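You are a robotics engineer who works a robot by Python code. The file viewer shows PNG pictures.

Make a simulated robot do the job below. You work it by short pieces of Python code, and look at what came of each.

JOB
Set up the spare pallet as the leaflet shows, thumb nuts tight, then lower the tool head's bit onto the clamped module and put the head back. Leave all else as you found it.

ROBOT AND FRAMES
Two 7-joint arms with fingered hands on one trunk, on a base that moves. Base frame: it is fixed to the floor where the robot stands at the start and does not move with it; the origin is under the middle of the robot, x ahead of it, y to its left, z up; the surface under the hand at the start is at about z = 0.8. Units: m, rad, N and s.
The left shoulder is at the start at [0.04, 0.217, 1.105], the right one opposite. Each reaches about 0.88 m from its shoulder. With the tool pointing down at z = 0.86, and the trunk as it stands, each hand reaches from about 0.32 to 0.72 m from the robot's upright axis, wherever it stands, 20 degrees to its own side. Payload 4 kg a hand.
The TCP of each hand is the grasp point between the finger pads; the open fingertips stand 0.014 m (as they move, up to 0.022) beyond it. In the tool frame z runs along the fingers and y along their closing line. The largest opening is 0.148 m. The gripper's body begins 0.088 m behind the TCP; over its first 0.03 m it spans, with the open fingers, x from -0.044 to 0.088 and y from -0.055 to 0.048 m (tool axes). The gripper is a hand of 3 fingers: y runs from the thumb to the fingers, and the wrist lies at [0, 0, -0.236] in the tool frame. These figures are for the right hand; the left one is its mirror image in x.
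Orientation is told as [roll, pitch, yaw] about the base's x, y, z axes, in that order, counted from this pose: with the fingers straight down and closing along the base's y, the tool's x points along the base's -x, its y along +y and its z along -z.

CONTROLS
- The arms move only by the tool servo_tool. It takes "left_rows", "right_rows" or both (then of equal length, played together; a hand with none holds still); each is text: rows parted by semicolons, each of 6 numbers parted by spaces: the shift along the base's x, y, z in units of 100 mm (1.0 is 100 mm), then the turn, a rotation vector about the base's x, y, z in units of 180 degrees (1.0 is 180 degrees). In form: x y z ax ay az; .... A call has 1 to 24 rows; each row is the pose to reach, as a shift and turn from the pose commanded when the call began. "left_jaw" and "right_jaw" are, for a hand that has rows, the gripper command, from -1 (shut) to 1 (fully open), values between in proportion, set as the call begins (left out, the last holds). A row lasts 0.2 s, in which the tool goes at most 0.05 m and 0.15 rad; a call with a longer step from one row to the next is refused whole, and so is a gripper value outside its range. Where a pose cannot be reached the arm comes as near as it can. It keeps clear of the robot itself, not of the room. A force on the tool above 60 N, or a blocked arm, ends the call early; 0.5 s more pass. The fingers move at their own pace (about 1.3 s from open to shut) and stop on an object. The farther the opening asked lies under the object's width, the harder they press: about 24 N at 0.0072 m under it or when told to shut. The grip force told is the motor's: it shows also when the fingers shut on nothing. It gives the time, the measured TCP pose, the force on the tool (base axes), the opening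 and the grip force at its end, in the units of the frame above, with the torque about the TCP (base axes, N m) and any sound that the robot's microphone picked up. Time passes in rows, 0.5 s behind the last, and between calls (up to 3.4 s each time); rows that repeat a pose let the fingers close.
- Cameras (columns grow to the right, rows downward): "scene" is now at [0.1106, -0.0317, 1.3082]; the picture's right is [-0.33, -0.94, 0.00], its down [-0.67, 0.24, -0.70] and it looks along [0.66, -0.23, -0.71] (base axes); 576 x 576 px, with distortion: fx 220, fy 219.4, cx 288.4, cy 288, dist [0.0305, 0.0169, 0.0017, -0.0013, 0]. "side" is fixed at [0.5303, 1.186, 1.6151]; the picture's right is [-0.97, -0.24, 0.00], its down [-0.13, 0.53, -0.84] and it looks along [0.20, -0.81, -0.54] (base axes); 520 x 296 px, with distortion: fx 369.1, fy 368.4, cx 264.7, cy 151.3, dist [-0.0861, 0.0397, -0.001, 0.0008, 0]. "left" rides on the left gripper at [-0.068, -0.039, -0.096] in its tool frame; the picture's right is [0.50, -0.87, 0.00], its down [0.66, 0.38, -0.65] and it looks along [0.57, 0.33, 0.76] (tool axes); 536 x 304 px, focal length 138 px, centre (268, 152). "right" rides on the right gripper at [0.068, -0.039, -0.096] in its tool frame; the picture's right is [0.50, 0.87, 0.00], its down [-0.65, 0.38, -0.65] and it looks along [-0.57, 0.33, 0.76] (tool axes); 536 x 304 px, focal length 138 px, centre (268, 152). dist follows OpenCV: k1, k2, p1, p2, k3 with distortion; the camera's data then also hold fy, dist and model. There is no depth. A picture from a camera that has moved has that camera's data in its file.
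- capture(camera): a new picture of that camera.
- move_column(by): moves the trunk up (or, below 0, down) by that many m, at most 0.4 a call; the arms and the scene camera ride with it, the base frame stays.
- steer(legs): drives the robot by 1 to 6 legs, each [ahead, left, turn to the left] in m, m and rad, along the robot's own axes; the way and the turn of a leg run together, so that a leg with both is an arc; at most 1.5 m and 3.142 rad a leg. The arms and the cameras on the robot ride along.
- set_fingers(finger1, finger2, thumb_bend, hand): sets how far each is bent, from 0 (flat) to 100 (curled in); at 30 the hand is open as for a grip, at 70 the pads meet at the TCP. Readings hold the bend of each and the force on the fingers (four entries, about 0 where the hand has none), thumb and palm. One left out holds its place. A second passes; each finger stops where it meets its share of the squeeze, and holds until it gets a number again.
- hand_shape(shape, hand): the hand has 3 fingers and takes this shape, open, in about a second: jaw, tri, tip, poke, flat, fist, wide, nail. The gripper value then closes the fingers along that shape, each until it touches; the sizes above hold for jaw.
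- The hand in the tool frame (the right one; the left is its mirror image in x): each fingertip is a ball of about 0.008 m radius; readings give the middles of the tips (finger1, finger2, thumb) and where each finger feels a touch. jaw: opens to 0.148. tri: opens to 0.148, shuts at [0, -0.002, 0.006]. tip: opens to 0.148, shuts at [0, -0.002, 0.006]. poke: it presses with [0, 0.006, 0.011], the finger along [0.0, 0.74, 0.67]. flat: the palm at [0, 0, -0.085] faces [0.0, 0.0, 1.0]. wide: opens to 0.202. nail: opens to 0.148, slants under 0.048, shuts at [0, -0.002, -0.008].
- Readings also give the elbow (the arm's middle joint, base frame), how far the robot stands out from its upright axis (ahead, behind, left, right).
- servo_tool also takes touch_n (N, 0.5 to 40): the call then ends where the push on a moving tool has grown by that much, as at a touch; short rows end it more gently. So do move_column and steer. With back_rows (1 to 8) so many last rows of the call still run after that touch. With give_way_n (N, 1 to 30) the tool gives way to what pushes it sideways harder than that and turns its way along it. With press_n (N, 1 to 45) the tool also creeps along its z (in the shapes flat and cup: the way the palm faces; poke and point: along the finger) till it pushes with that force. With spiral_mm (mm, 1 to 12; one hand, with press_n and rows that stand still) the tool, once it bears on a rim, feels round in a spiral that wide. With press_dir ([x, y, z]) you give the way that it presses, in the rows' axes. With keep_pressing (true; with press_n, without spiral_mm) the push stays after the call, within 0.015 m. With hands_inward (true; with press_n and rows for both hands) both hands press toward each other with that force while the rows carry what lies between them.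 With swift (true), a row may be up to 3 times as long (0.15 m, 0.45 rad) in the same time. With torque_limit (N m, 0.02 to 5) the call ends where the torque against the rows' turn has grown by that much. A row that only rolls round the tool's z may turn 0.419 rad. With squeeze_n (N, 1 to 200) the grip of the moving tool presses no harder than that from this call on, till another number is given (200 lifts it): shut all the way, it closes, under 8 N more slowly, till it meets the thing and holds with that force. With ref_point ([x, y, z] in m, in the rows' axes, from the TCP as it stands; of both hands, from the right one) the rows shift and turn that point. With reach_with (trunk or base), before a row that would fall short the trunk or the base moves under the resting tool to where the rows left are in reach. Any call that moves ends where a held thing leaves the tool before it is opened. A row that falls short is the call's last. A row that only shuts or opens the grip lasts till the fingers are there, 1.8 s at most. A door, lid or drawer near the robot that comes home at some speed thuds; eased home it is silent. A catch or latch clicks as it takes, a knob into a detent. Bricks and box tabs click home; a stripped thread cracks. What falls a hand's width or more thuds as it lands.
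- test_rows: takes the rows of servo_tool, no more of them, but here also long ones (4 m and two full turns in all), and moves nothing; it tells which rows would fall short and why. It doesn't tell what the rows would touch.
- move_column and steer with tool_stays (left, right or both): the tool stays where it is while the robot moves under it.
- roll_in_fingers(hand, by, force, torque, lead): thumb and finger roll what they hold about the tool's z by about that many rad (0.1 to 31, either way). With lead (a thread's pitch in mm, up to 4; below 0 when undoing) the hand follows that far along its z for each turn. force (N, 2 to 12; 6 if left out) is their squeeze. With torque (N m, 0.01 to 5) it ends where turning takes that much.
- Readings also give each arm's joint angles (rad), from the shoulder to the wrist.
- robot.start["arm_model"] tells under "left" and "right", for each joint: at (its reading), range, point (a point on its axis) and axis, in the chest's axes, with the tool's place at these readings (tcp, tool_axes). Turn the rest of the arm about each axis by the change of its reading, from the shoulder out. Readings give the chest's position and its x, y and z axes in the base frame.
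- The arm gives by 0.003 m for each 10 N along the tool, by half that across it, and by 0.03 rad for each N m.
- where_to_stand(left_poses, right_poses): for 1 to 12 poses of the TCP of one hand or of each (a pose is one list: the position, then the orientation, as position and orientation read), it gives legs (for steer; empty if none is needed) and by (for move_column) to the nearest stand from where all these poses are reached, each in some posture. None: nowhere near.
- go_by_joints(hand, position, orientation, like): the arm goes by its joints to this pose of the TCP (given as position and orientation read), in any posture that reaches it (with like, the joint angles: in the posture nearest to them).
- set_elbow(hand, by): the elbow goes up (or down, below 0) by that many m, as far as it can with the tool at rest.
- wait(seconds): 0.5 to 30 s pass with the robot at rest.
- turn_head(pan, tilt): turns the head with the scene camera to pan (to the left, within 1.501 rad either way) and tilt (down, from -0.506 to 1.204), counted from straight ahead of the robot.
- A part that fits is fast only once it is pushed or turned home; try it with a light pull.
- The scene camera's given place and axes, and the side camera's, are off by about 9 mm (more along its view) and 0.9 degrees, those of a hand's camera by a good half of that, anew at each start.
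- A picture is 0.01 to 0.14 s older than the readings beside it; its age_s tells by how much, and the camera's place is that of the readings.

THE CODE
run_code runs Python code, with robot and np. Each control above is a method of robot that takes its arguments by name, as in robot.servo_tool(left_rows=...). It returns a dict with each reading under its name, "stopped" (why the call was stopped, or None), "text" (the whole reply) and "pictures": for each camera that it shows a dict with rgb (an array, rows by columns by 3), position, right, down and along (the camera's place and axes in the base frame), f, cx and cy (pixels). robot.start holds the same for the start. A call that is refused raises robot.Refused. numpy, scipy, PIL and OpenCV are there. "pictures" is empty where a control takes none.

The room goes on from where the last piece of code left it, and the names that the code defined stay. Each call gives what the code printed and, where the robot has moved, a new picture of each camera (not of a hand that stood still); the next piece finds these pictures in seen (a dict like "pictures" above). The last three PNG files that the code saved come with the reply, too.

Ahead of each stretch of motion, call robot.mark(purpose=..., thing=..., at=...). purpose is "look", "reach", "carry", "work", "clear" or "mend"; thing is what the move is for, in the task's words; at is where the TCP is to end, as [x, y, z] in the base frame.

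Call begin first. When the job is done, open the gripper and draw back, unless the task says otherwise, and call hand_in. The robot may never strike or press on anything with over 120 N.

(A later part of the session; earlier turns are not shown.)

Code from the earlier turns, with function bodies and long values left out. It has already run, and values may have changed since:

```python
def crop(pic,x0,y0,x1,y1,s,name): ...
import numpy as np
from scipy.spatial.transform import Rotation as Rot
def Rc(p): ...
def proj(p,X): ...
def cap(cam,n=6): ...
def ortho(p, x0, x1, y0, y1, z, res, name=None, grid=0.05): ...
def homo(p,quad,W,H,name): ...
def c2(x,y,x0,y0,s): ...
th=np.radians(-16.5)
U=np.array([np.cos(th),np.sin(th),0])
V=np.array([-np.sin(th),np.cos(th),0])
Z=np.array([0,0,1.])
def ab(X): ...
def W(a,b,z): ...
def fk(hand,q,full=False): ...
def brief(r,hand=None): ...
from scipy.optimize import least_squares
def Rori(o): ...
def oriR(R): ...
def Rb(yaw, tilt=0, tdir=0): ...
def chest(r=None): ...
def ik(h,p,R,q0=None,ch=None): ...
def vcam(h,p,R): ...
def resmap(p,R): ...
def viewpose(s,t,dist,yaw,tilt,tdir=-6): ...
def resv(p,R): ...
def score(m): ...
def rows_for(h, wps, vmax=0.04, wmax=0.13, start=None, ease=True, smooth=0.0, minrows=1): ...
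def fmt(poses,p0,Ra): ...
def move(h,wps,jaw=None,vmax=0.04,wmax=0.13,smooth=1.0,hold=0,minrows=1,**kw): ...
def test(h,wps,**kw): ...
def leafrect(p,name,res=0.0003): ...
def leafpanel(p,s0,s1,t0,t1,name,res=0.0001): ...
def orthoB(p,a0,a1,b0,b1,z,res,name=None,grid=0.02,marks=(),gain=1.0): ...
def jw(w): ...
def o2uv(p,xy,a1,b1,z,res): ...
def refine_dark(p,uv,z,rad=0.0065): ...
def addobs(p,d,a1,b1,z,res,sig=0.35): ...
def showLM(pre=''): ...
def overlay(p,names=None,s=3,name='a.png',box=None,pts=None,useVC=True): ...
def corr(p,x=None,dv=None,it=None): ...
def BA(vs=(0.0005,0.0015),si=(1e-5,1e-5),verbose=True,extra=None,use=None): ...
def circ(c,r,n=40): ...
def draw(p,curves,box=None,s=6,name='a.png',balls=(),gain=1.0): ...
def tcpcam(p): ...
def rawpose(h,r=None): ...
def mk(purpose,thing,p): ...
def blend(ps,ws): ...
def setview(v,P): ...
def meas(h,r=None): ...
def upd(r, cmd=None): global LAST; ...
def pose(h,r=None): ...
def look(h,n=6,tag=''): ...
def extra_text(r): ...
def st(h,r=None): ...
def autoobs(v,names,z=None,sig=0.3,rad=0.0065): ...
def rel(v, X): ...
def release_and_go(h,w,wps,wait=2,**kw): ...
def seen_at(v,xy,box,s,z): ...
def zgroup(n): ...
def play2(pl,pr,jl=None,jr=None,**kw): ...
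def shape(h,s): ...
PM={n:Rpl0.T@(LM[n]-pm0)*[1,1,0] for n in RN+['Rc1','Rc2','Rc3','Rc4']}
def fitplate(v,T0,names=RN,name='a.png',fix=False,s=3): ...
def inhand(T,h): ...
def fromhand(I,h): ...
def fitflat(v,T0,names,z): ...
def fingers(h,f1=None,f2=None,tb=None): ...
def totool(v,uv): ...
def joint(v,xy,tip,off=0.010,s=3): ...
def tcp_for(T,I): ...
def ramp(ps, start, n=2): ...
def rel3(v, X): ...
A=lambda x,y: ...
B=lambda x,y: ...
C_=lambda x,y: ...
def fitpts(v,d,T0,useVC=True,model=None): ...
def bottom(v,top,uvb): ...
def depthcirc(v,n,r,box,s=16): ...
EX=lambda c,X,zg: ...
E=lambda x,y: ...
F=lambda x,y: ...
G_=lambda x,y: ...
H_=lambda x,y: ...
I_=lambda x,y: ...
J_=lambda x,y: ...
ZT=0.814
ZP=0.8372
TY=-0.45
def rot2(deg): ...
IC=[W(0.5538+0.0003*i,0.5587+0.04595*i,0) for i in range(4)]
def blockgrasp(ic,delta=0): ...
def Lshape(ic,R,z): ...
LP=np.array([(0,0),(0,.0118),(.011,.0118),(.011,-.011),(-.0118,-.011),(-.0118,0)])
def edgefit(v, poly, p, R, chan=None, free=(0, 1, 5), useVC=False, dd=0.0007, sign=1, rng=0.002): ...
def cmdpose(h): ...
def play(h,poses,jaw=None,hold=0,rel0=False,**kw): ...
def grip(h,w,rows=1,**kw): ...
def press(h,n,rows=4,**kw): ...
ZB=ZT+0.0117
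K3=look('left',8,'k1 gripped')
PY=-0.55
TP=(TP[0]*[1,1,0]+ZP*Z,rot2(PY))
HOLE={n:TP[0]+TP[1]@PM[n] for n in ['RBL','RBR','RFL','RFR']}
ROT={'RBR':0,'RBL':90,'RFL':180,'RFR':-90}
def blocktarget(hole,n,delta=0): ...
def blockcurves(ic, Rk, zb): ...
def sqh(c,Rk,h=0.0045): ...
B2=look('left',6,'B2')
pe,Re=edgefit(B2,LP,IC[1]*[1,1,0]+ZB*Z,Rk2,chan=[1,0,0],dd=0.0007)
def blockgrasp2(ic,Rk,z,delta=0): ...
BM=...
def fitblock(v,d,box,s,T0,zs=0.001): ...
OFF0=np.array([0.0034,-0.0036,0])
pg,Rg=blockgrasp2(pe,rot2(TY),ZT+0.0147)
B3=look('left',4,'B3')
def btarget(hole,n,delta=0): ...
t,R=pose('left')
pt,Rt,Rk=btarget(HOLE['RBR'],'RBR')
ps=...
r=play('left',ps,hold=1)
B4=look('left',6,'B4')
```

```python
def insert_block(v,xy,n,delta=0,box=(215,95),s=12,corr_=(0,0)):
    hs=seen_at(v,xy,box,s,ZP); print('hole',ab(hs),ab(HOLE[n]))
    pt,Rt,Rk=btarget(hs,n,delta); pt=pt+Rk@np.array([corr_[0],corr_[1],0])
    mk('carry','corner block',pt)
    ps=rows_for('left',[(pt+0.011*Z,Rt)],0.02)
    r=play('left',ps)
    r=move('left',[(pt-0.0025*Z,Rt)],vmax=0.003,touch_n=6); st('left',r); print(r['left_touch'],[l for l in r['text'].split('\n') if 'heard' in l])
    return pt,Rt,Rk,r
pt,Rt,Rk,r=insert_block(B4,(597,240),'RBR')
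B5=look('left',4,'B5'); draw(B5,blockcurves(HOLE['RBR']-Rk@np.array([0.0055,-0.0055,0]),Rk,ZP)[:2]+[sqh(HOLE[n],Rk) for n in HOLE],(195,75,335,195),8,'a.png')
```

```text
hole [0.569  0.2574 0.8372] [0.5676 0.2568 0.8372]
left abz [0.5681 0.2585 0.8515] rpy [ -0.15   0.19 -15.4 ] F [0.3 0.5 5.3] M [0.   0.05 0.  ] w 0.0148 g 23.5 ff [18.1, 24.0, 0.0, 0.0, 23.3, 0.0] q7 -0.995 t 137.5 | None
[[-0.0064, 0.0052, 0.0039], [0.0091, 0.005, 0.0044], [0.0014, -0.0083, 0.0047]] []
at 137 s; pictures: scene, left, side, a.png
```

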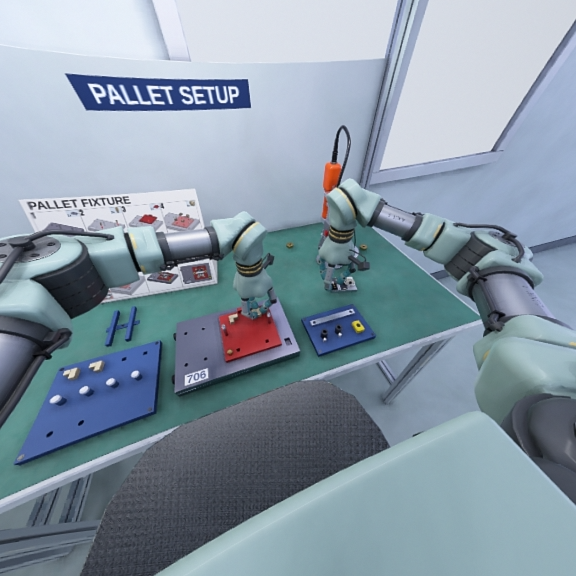

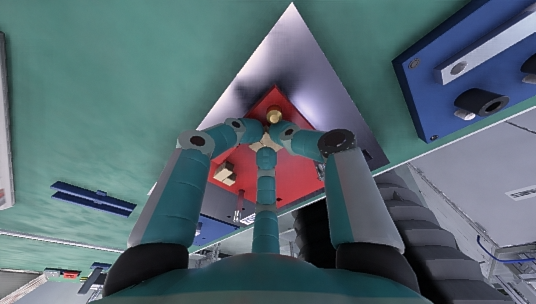

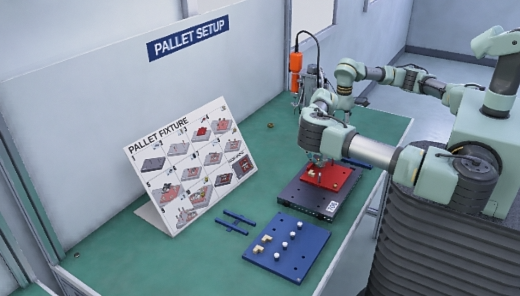

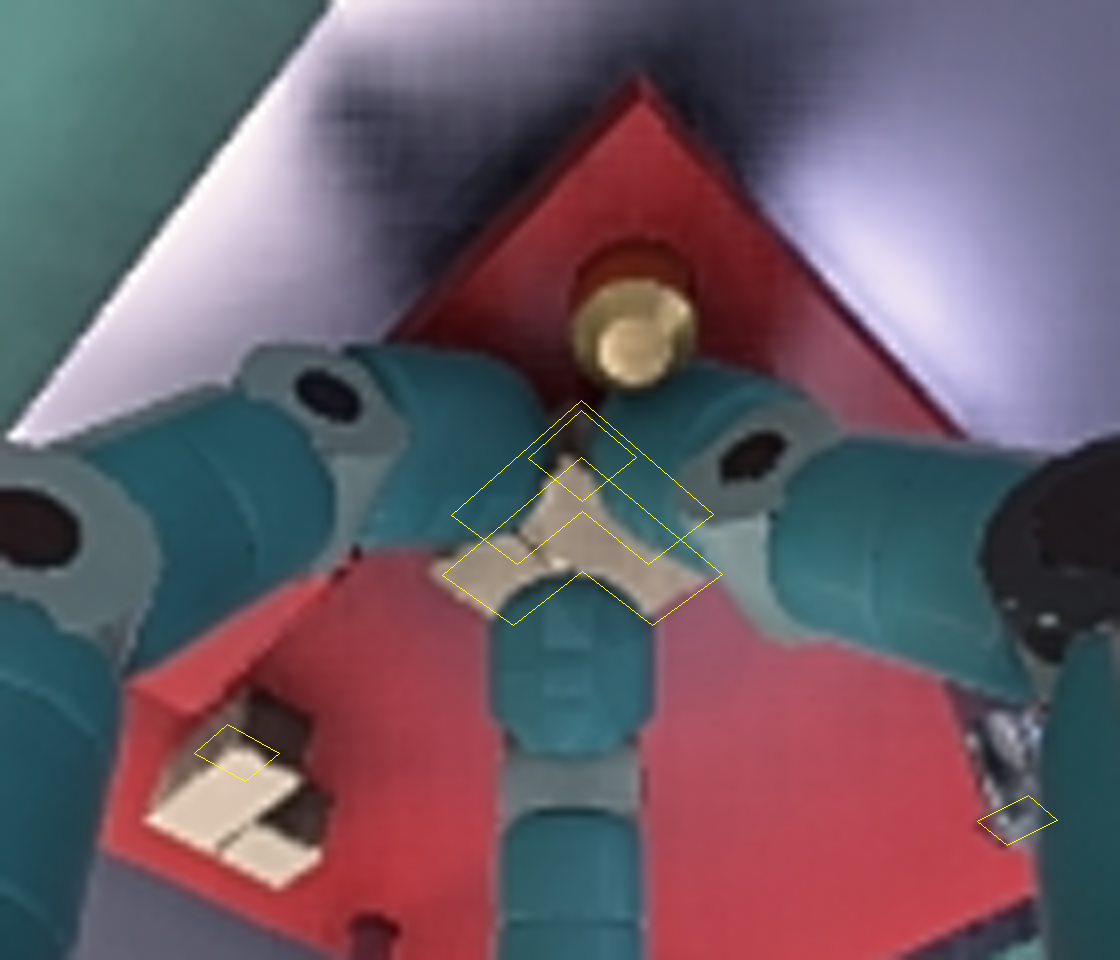

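```python
def heard(r): return [l for l in r['text'].split('\n') if 'heard' in l]
mk('work','corner block',pt)
r=press('left',14,rows=3); st('left',r); print(r['left_touch'],heard(r))
t,R=pose('left')
mk('clear','corner block',t+0.03*Z)
r=release_and_go('left',0.03,[(t+0.03*Z,Rt)],wait=3,vmax=0.02); st('left',r)
B6=look('left',6,'B6')
cs=[]
for n in ['RBL','RBR']:
    Rk_=rot2(PY+ROT[n]); cs+=blockcurves(HOLE[n]-Rk_@np.array([0.0055,-0.0055,0]),Rk_,ZP)[:2]
draw(B6,cs+[sqh(HOLE[n],Rk) for n in ['RFL','RFR']]+[np.array([TP[0]+TP[1]@PM[n] for n in ['Rc1','Rc4','Rc2','Rc3','Rc1']])],(195,65,335,185),8,'a.png')
pg,Rg=blockgrasp2(IC[2],rot2(TY),ZT+0.0147)
mk('reach','corner block',pg)
r=move('left',[(W(0.568,0.30,0.9),Rg),(pg*[1,1,0]+0.88*Z-0.015*V,Rg),(pg*[1,1,0]+0.8445*Z,Rg)],vmax=0.047,wmax=0.145,smooth=0.8,hold=1); st('left',r)
B7=look('left',6,'B7')
pe,Re=edgefit(B7,LP,IC[2]*[1,1,0]+ZB*Z,rot2(TY),chan=[1,0,0],dd=0.0007)
draw(B7,[pe+np.c_[np.r_[LP,LP[:1]],np.zeros(7)]@Re.T],(215,95,315,175),10,'b.png')
```

```text
left abz [0.5683 0.2585 0.8511] rpy [ -0.18  -0.04 -15.45] F [-1.1  0.1 12.2] M [-0.02  0.08  0.  ] w 0.0158 g 24.5 ff [19.7, 27.9, 0.0, 0.0, 27.8, 0.0] q7 -0.995 t 138.7 | None
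[[-0.0063, 0.004, 0.0047], [0.0086, 0.0049, 0.0055], [0.0019, -0.0078, 0.0058]] []
left abz [0.5679 0.2582 0.8808] rpy [ -0.03   0.04 -15.53] F [-1.2  0.4  0. ] M [-0.01  0.01  0.01] w 0.0313 g 0.1 ff [0.1, 0.0, 0.1, 0.1, 0.1, 0.1] q7 -1.012 t 140.4 | None
left abz [0.5572 0.6469 0.8441] rpy [ -0.06   0.05 -15.46] F [ 0.6 -1.3 -0.2] M [ 0.03  0.01 -0.01] w 0.0309 g 0.1 ff [0.0, 0.1, 0.0, 0.0, 0.1, 0.0] q7 -1.491 t 143.6 | None
edgefit d [0.24 0.43 0.52] score 0.77 [0.5546 0.651  0.8257] yaw 0.07
at 144 s; pictures: scene, left, side, a.png, b.png
```

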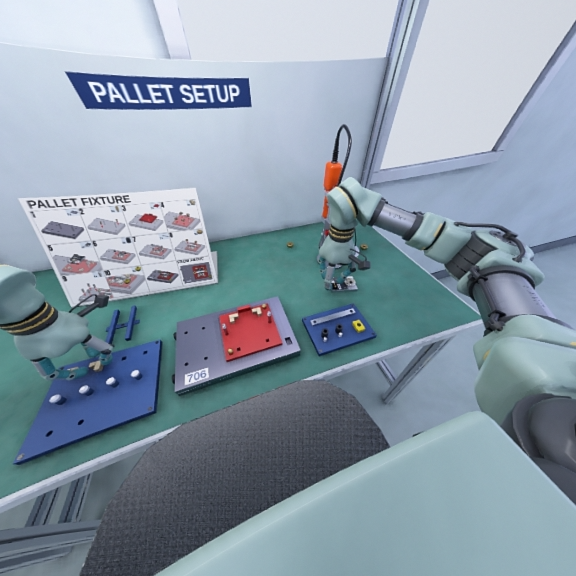

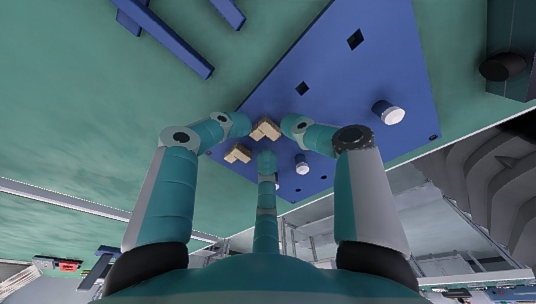

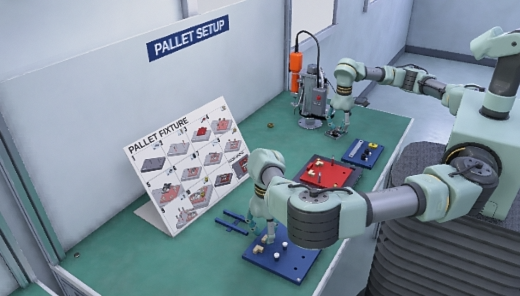

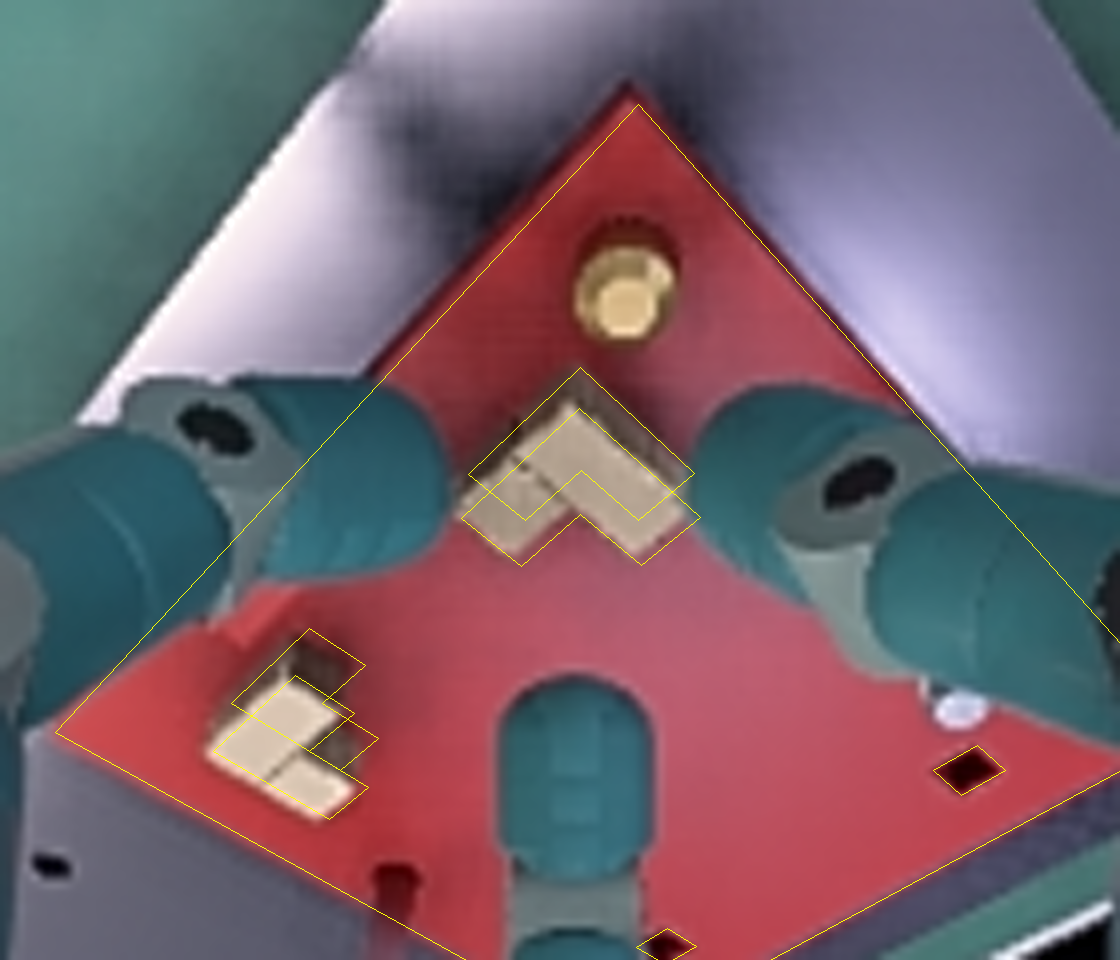

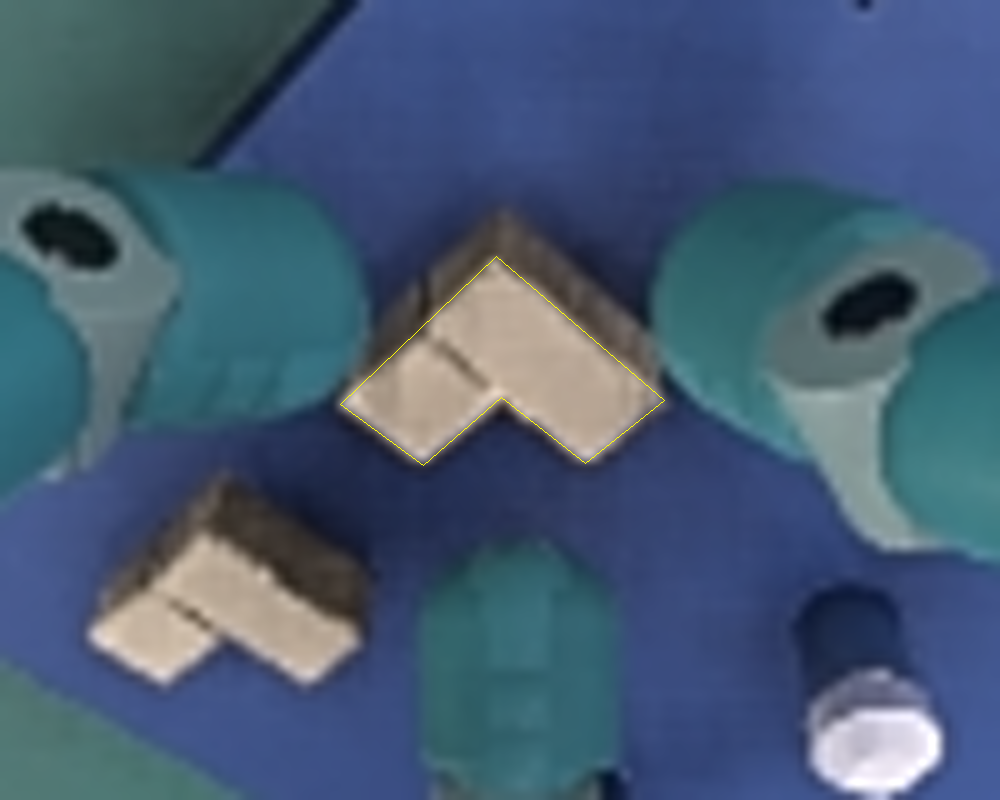

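```python
pg,Rg=blockgrasp2(pe,rot2(TY+0.2),ZT+0.0147)
pt,Rt,Rk=btarget(HOLE['RFR'],'RFR')
print(test('left',[(pt+0.04*Z,Rt),(pt,Rt)]))
mk('reach','corner block',pg)
r=move('left',[(pg,Rg)],vmax=0.008); st('left',r)
r=grip('left',0.0,rows=3); st('left',r); print(r['left_touch'])
B8=look('left',4,'B8'); crop(B8,240,115,295,160,18,'a.png')
```

```text
15 every row is in reach
left fingertips at the last pose, as now bent (base frame): [[0.524, 0.091, 0.846], [0.546, 0.124, 0.846], [0.505, 0.126, 0.846]]
{'stopped': None, 'text': 'every row is in reach\nleft fingertips at the last pose, as now bent (base frame): [[0.524, 0.091, 0.846], [0.546, 0.124, 0.846], [0.505, 0.126, 0.846]]', 'every row is in reach': '', 'left fingertips at the last pose, as now bent (base frame)': [[0.524, 0.091, 0.846], [0.546, 0.124, 0.846], [0.505, 0.126, 0.846]], 'pictures': {}}
left abz [0.5583 0.6473 0.8288] rpy [ -0.01   0.02 -15.33] F [0.1 0.3 1.2] M [0.03 0.01 0.02] w 0.0307 g 0.0 ff [0.6, 1.0, 0.1, 0.1, 0.1, 0.1] q7 -1.48 t 144.8 | None
left abz [0.5582 0.6469 0.8286] rpy [ -0.03   0.08 -15.39] F [-0.7 -0.9  0. ] M [ 0.01  0.   -0.01] w 0.0126 g 18.5 ff [14.1, 16.0, 0.1, 0.0, 15.4, 0.0] q7 -1.48 t 146.0 | None
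[[-0.0063, 0.0042, 0.0052], [0.0092, 0.0051, 0.005], [0.0013, -0.0072, 0.0049]]
at 146 s; pictures: scene, left, side, a.png
```

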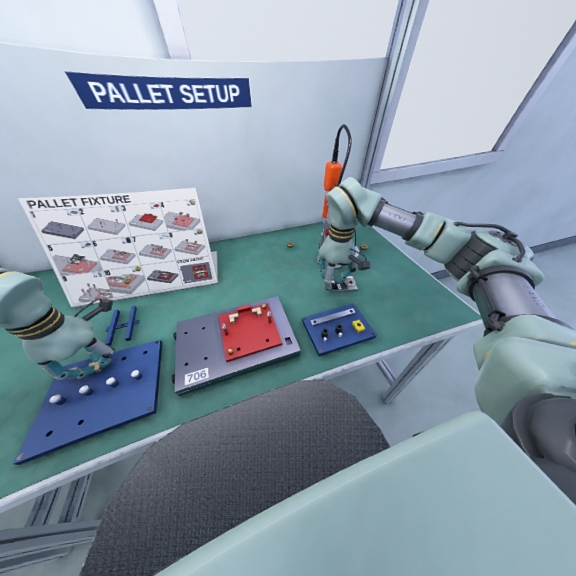

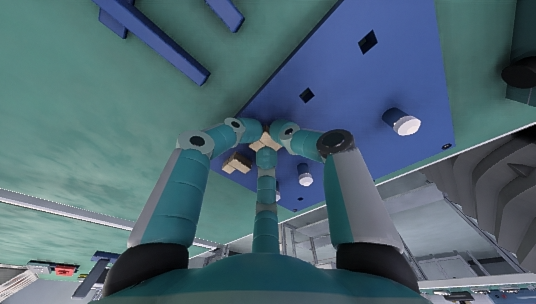

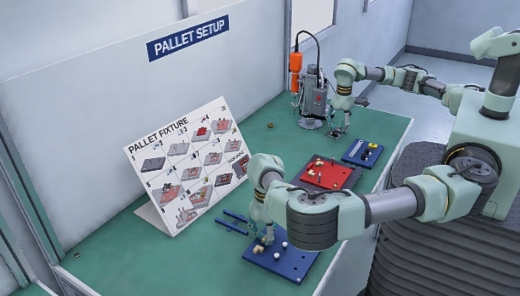

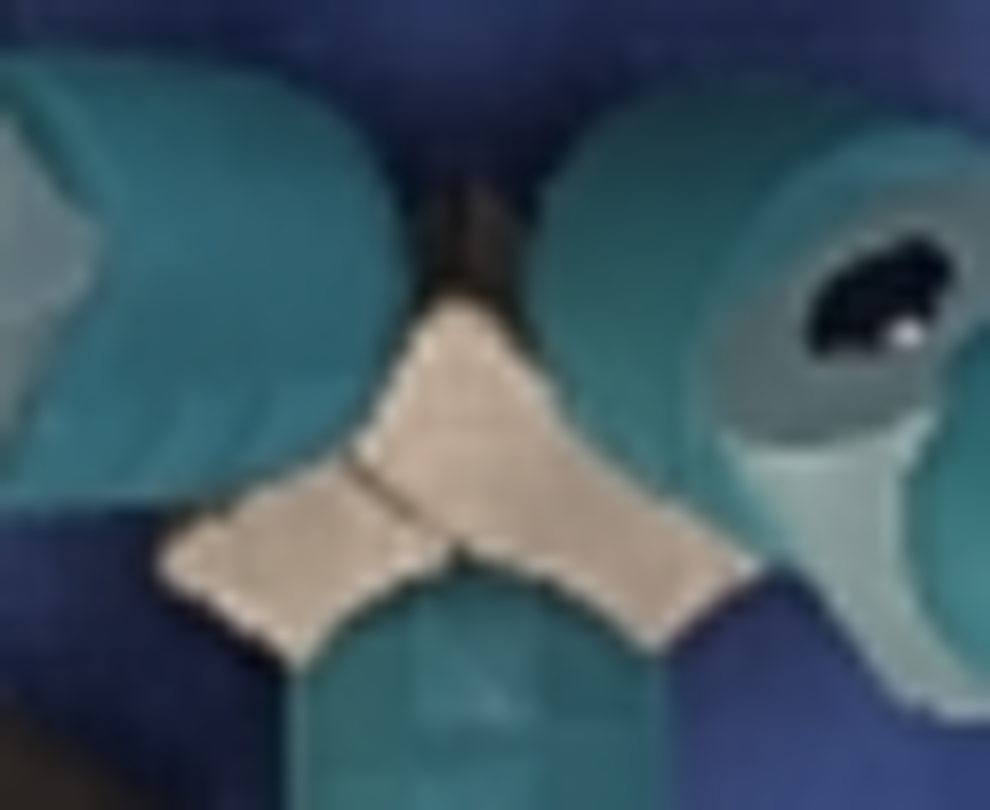

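```python
t,R=pose('left')
mk('carry','corner block',pt)
ps=[(t+0.003*Z,R),(t+0.012*Z,R)]
ps+=rows_for('left',[(t*[1,1,0]+0.885*Z-0.01*V,Rb(-20)),(W(0.478,0.36,0.908),Rb(-85)),(pt*[1,1,0]+0.897*Z+0.01*V,Rt),(pt*[1,1,0]+0.885*Z,Rt)],0.045,0.14,start=ps[-1],smooth=0.7)
r=play('left',ps,hold=1); st('left',r)
B9=look('left',6,'B9')
draw(B9,[sqh(HOLE[n],Rk) for n in HOLE],(215,95,315,175),12,'a.png')
```

```text
left abz [0.471  0.2592 0.8853] rpy [   0.06   -0.09 -105.54] F [ 0.5 -0.7  0.1] M [0.01 0.   0.03] w 0.013 g 16.5 ff [13.1, 18.0, 0.1, 0.0, 14.9, 0.1] q7 -2.176 t 151.0 | None
at 151 s; pictures: scene, left, side, a.png
```

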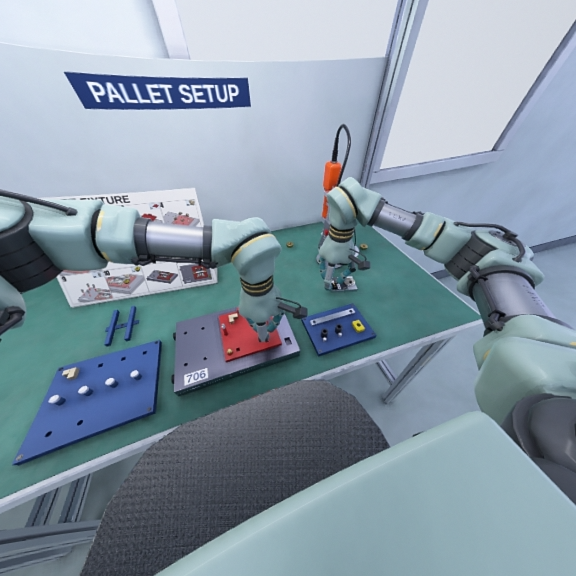

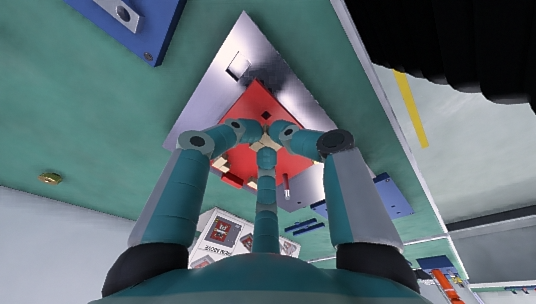

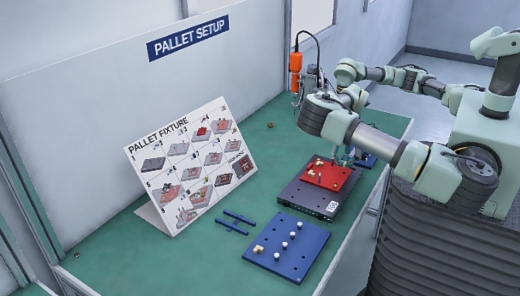

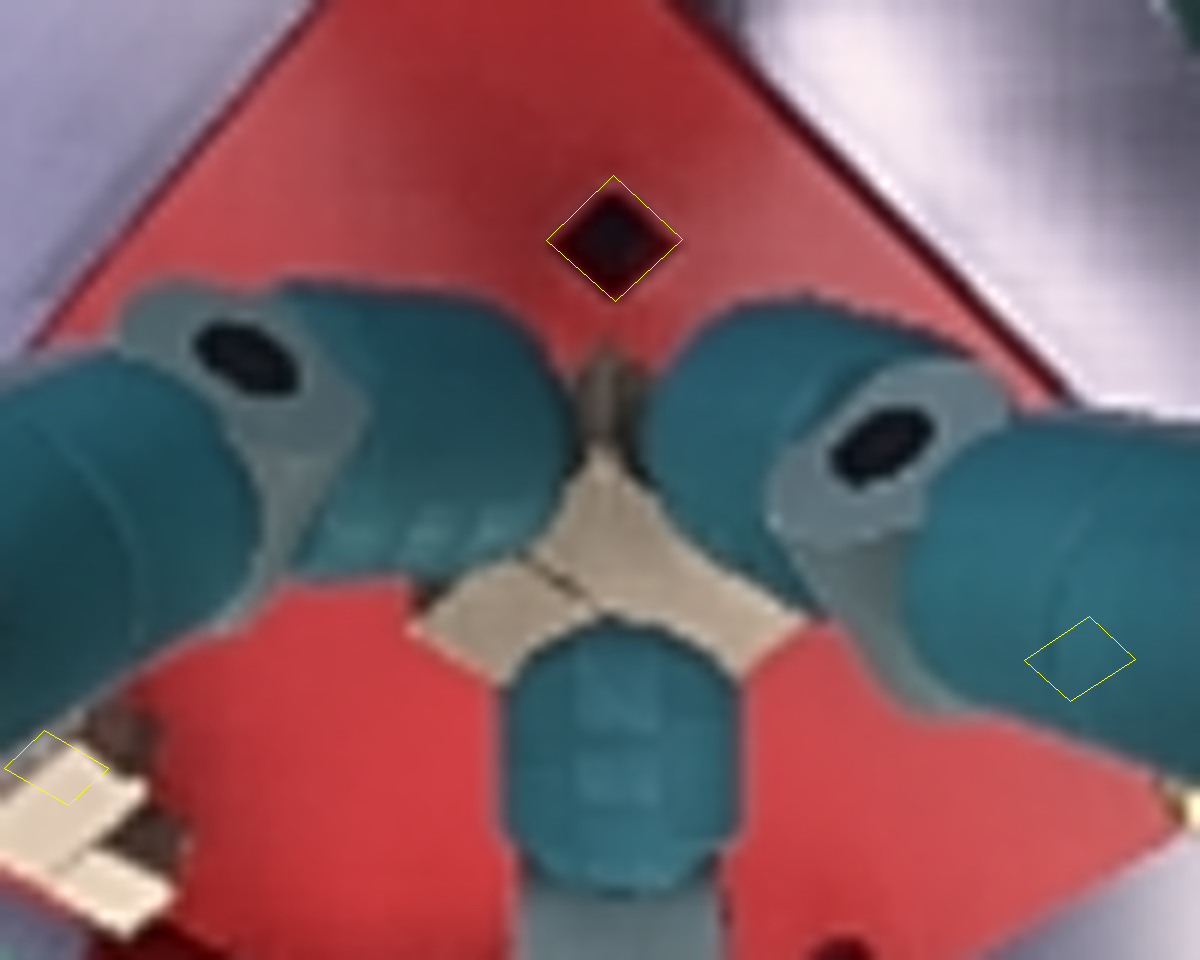

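```python
def insert_block(v,xy,n,delta=0,box=(215,95),s=12,corr_=(0,0),dyaw=0):
    hs=seen_at(v,xy,box,s,ZP); print('hole',ab(hs),ab(HOLE[n]))
    pt,Rt,Rk=btarget(hs,n,delta); pt=pt+Rk@np.array([corr_[0],corr_[1],0]); Rt=Rot.from_euler('z',np.radians(dyaw)).as_matrix()@Rt
    mk('carry','corner block',pt)
    ps=rows_for('left',[(pt+0.011*Z,Rt)],0.02)
    r=play('left',ps)
    r=move('left',[(pt-0.004*Z,Rt)],vmax=0.003,touch_n=8); st('left',r); print(r['left_touch'],heard(r))
    return pt,Rt,Rk,r
pt,Rt,Rk,r=insert_block(B9,(614,244),'RFR',dyaw=-1.5,corr_=(-0.0002,-0.0002))
B10=look('left',4,'B10'); draw(B10,blockcurves(HOLE['RFR']-Rk@np.array([0.0055,-0.0055,0]),Rk,ZP)[:2]+[sqh(HOLE[n],Rk) for n in HOLE],(195,75,335,195),8,'a.png')
```

```text
hole [0.4705 0.2579 0.8372] [0.4702 0.2576 0.8372]
left abz [0.4719 0.259  0.8522] rpy [  -0.04   -0.26 -107.07] F [-0.3 -1.3  1.3] M [-0.02 -0.02  0.  ] w 0.013 g 23.9 ff [18.7, 26.1, 0.0, 0.0, 22.5, 0.0] q7 -2.175 t 153.9 | stopped in row 6 (left hand): the force on the tool changed by as much as was asked; the commanded pose now lies on the row's line, as far along as the tool got
  >> stopped in row 6 (left hand): the force on the tool changed by as much as was asked; the commanded pose now lies on the row's line, as far along as the tool got
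[[-0.0063, 0.0043, 0.0048], [0.009, 0.0054, 0.005], [0.001, -0.0077, 0.0051]] []
at 154 s; pictures: scene, left, side, a.png
```

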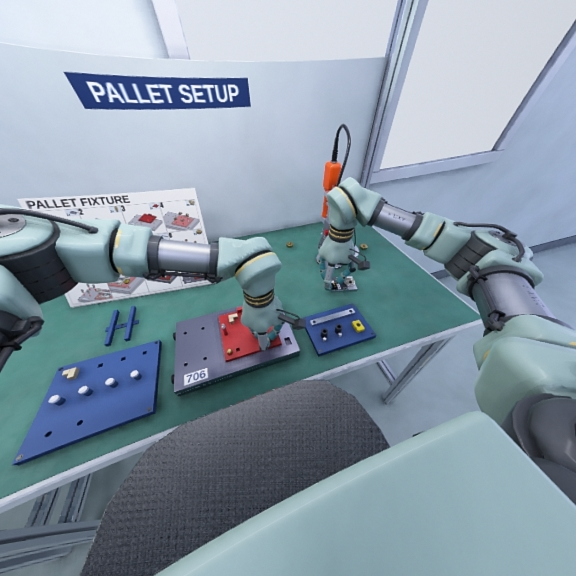

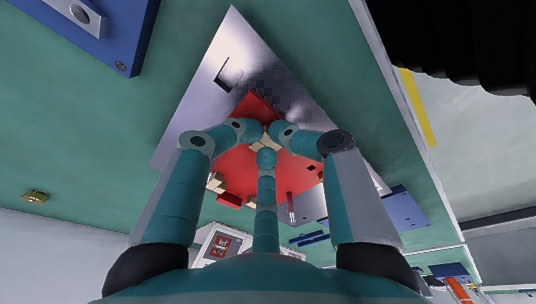

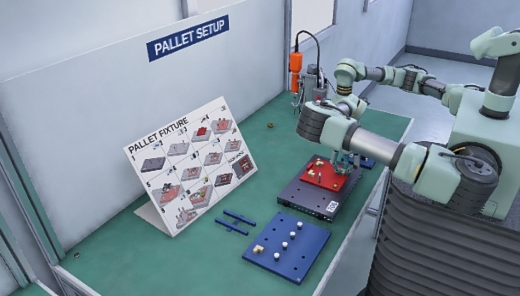

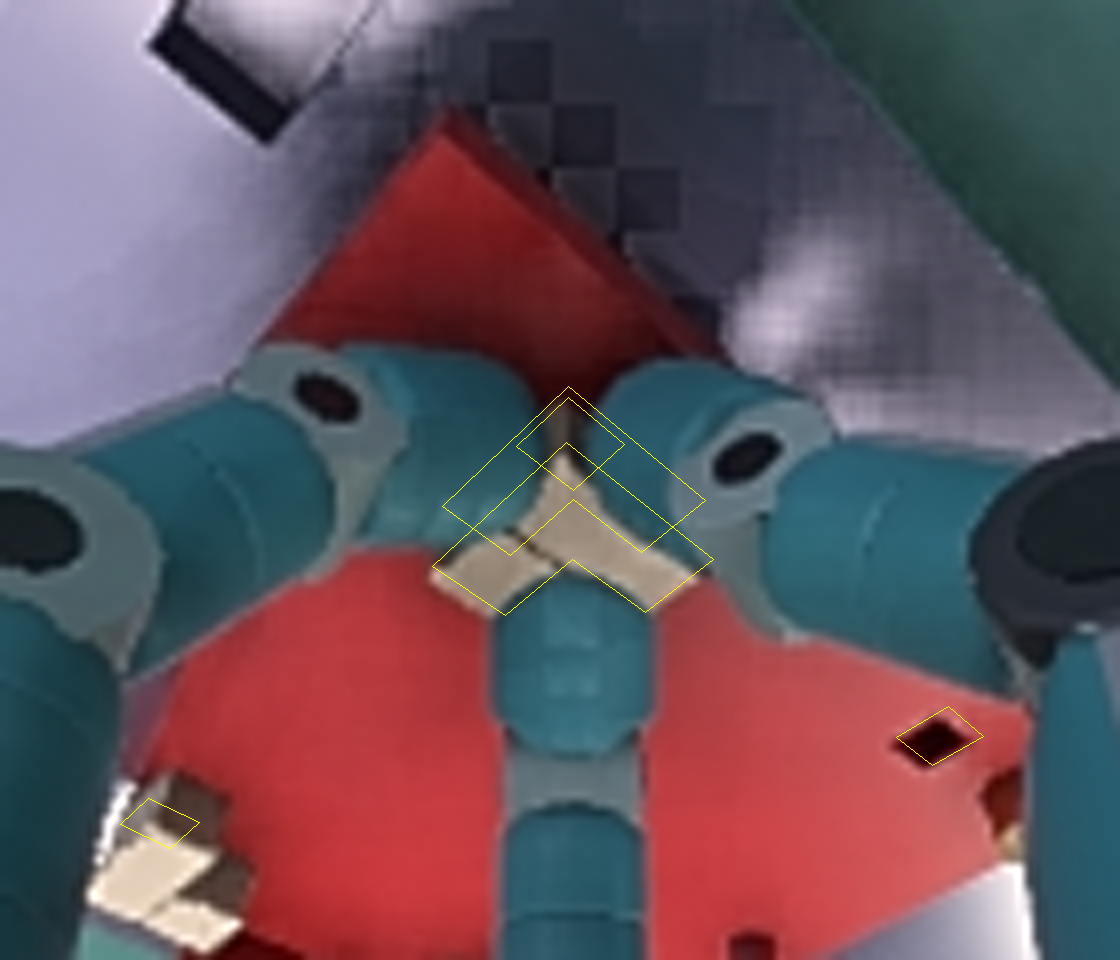

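```python
t,R=pose('left')
mk('clear','corner block',t+0.03*Z)
r=release_and_go('left',0.03,[(t+0.03*Z,Rt)],wait=3,vmax=0.02); st('left',r)
B11=look('left',6,'B11')
def allblocks(names):
    cs=[]
    for n in names:
        Rk_=rot2(PY+ROT[n]); cs+=blockcurves(HOLE[n]-Rk_@np.array([0.0055,-0.0055,0]),Rk_,ZP)[:2]
    return cs
plateline=np.array([TP[0]+TP[1]@PM[n] for n in ['Rc1','Rc4','Rc2','Rc3','Rc1']])
draw(B11,allblocks(['RBL','RBR','RFR'])+[sqh(HOLE['RFL'],Rk),plateline],(195,70,335,200),8,'a.png')
def blockgrasp2(ic,Rk,z,delta=0):
    off=OFF0 if delta==0 else np.array([0.0012,-0.005,0])
    yaw=np.degrees(np.arctan2(Rk[1,0],Rk[0,0])-th)
    return ic*[1,1,0]+Rk@off+z*Z,Rb(yaw-15+delta)
pg,Rg=blockgrasp2(IC[3],rot2(TY),ZT+0.0147,-16)
mk('reach','corner block',pg)
r=move('left',[(W(0.474,0.275,0.905),Rb(-102)),(W(0.482,0.39,0.91),Rb(-80)),(pg*[1,1,0]+0.88*Z-0.015*V,Rg),(pg*[1,1,0]+0.8445*Z,Rg)],vmax=0.047,wmax=0.145,smooth=0.8,hold=1); st('left',r)
B12=look('left',6,'B12')
pe,Re=edgefit(B12,LP,IC[3]*[1,1,0]+ZB*Z,rot2(TY),chan=[1,0,0],dd=0.0007)
draw(B12,[pe+np.c_[np.r_[LP,LP[:1]],np.zeros(7)]@Re.T],(215,95,315,175),10,'b.png')
```

```text
left abz [0.4715 0.2592 0.8819] rpy [   0.      0.16 -107.05] F [0.  0.2 0.5] M [ 0.   -0.01 -0.01] w 0.0305 g 0.0 ff [0.0, 0.0, 0.0, 0.0, 0.0, 0.1] q7 -2.197 t 156.4 | None
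left abz [0.5556 0.6918 0.8442] rpy [  0.13   0.05 -31.39] F [0.3 0.4 0.1] M [-0.01 -0.01 -0.01] w 0.0304 g 0.0 ff [0.0, 0.0, 0.0, 0.0, 0.0, 0.0] q7 -1.876 t 160.0 | None
edgefit d [ 0.92 -1.19 -1.45] score 0.76 [0.5556 0.6954 0.8257] yaw -1.9
at 160 s; pictures: scene, left, side, a.png, b.png
```

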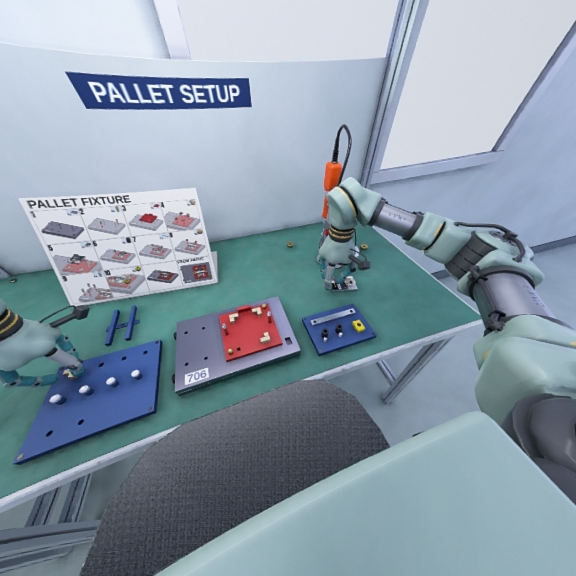

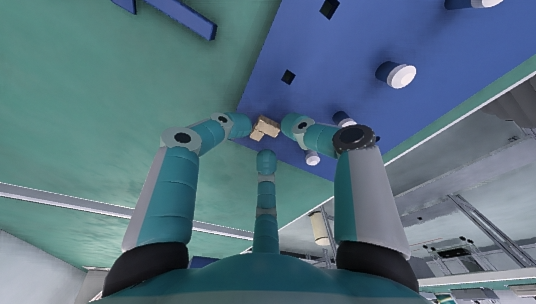

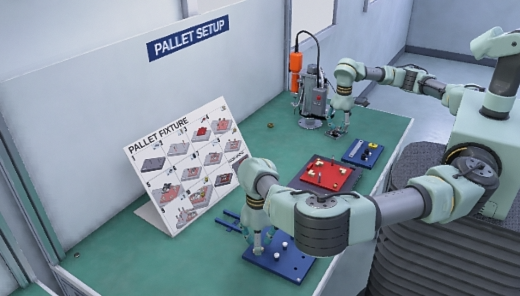

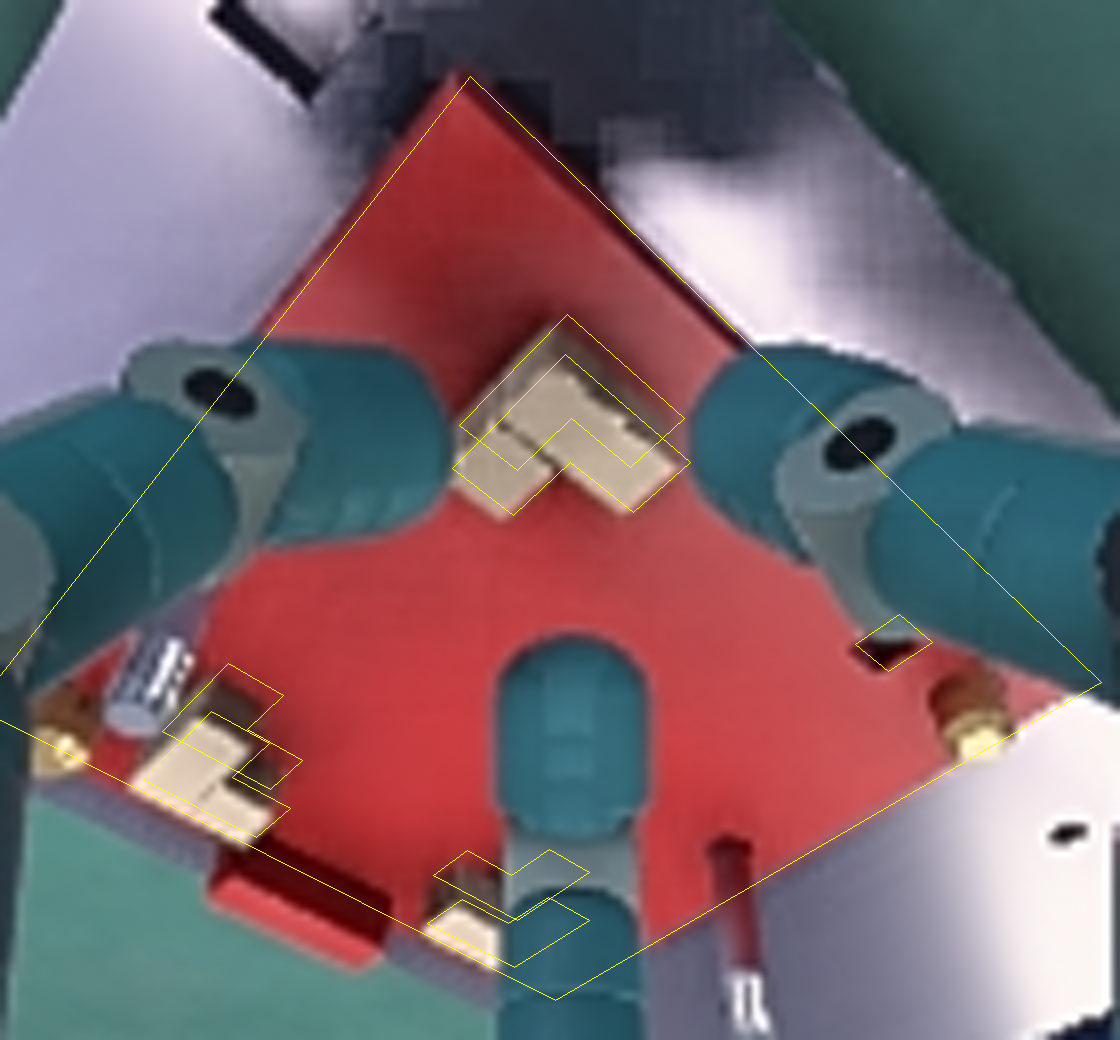

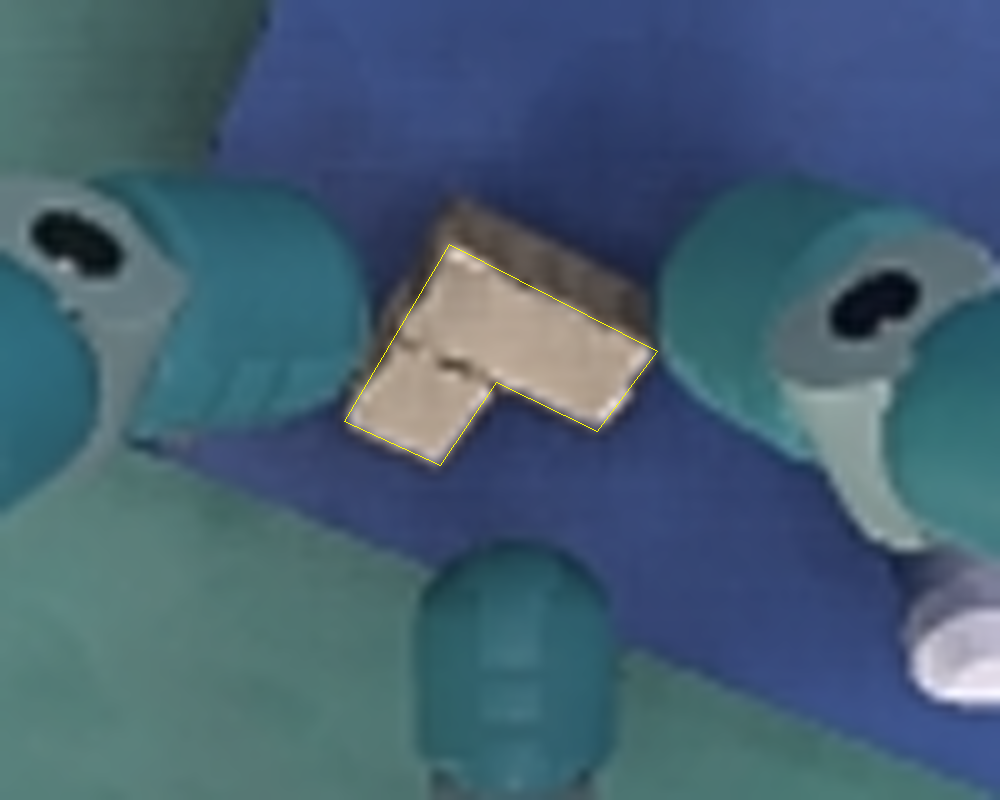

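```python
pg,Rg=blockgrasp2(pe,rot2(TY-0.6),ZT+0.0147,-16)
mk('reach','corner block',pg)
r=move('left',[(pg,Rg)],vmax=0.008); st('left',r)
r=grip('left',0.0,rows=4); st('left',r); print(r['left_touch'],r['left_fingertips'])
B13=look('left',4,'B13'); crop(B13,240,115,295,160,18,'a.png')
```

```text
left abz [0.5567 0.6902 0.829 ] rpy [  0.09   0.09 -31.96] F [0.5 0.1 1. ] M [-0.01  0.02  0.01] w 0.0304 g 0.1 ff [0.4, 0.0, 0.0, 0.0, 0.1, 0.0] q7 -1.866 t 161.0 | None
left abz [0.5569 0.69   0.8289] rpy [  0.17   0.13 -31.92] F [2.4 0.9 1. ] M [ 0.02 -0.    0.05] w 0.0116 g 23.9 ff [21.8, 23.8, 0.2, 0.0, 18.7, 0.0] q7 -1.864 t 163.0 | None
[[-0.0067, 0.004, 0.0044], [0.0104, 0.0048, 0.006], [0.0015, -0.0048, 0.0041]] [[-0.0108, 0.006, 0.0048], [0.0127, 0.0075, 0.006], [-0.0005, -0.0101, 0.0046]]
at 163 s; pictures: scene, left, side, a.png
```

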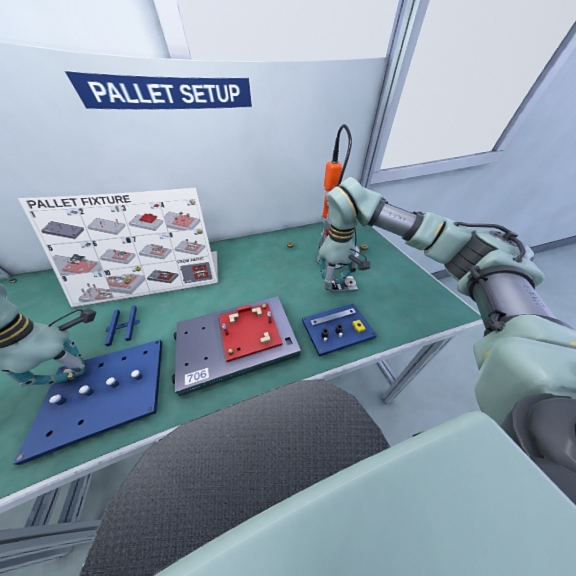

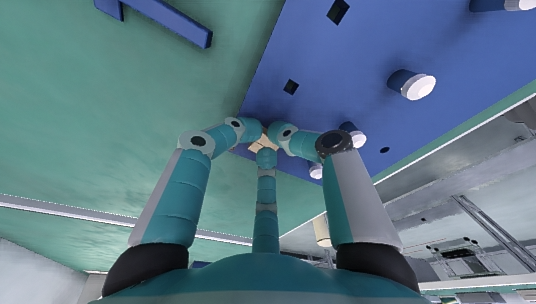

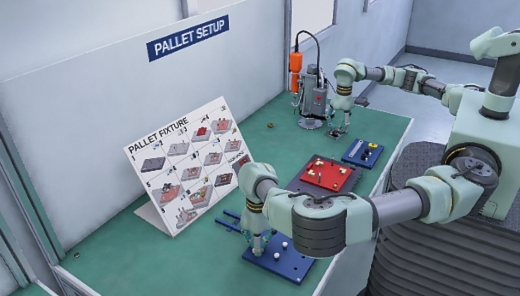

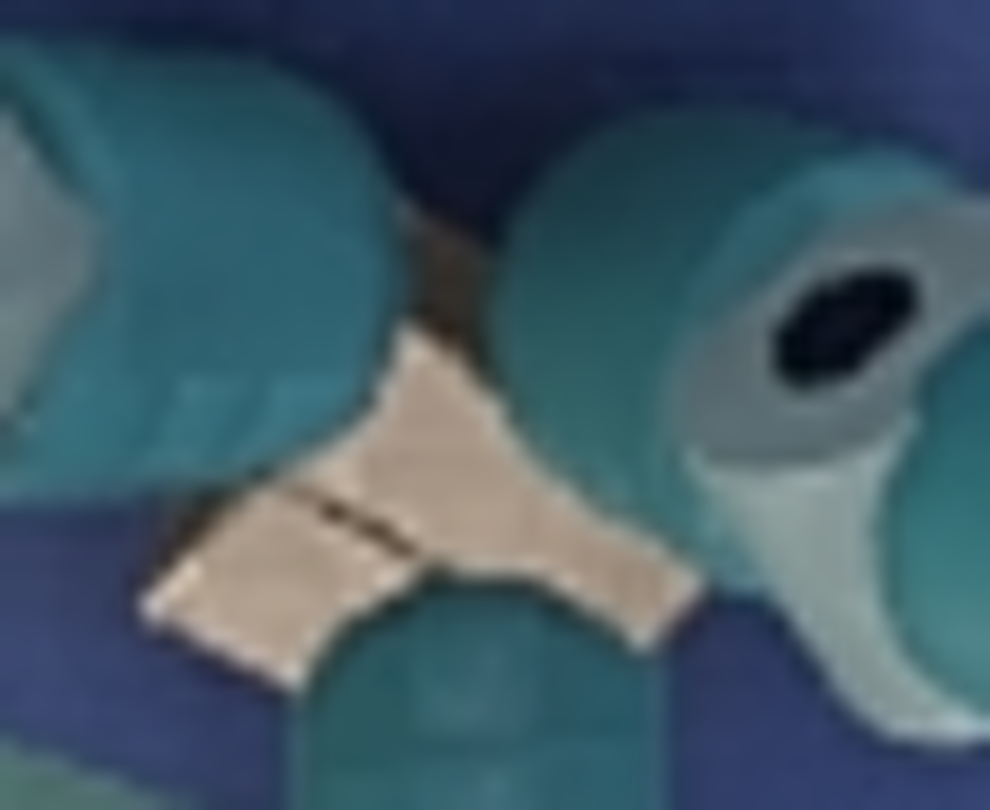

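```python
t,R=pose('left'); Rk=rot2(PY+180); pt=HOLE['RFL']+Rk@np.array([-0.0043,0.0005,0])+0.0145*Z; Rt=Rb(PY+180-15-9)
mk('carry','corner block',pt)
ps=[(t+0.003*Z,R),(t+0.012*Z,R)]
ps+=rows_for('left',[(t*[1,1,0]+0.885*Z-0.01*V,Rb(-22)),(W(0.50,0.52,0.905),Rb(65)),(pt*[1,1,0]+0.903*Z+0.015*V-0.004*U,Rb(148)),(pt*[1,1,0]+0.885*Z,Rt)],0.045,0.145,start=ps[-1],smooth=0.7)
print(len(ps))
r=play('left',ps,hold=1); st('left',r); print(r['left_touch'])
B14=look('left',6,'B14')
draw(B14,[sqh(HOLE[n],Rk) for n in HOLE],(215,95,315,175),12,'a.png')
```

```text
26
left abz [0.475  0.3308 0.8851] rpy [ -0.03  -0.07 155.3 ] F [-0.1  0.3  0.2] M [-0.    0.01  0.  ] w 0.0109 g 24.3 ff [22.0, 28.1, 0.0, 0.1, 18.0, 0.1] q7 2.072 t 170.2 | None
[[-0.0066, 0.0058, 0.0052], [0.0103, 0.0044, 0.0062], [0.0025, -0.0049, 0.0052]]
at 170 s; pictures: scene, left, side, a.png
```

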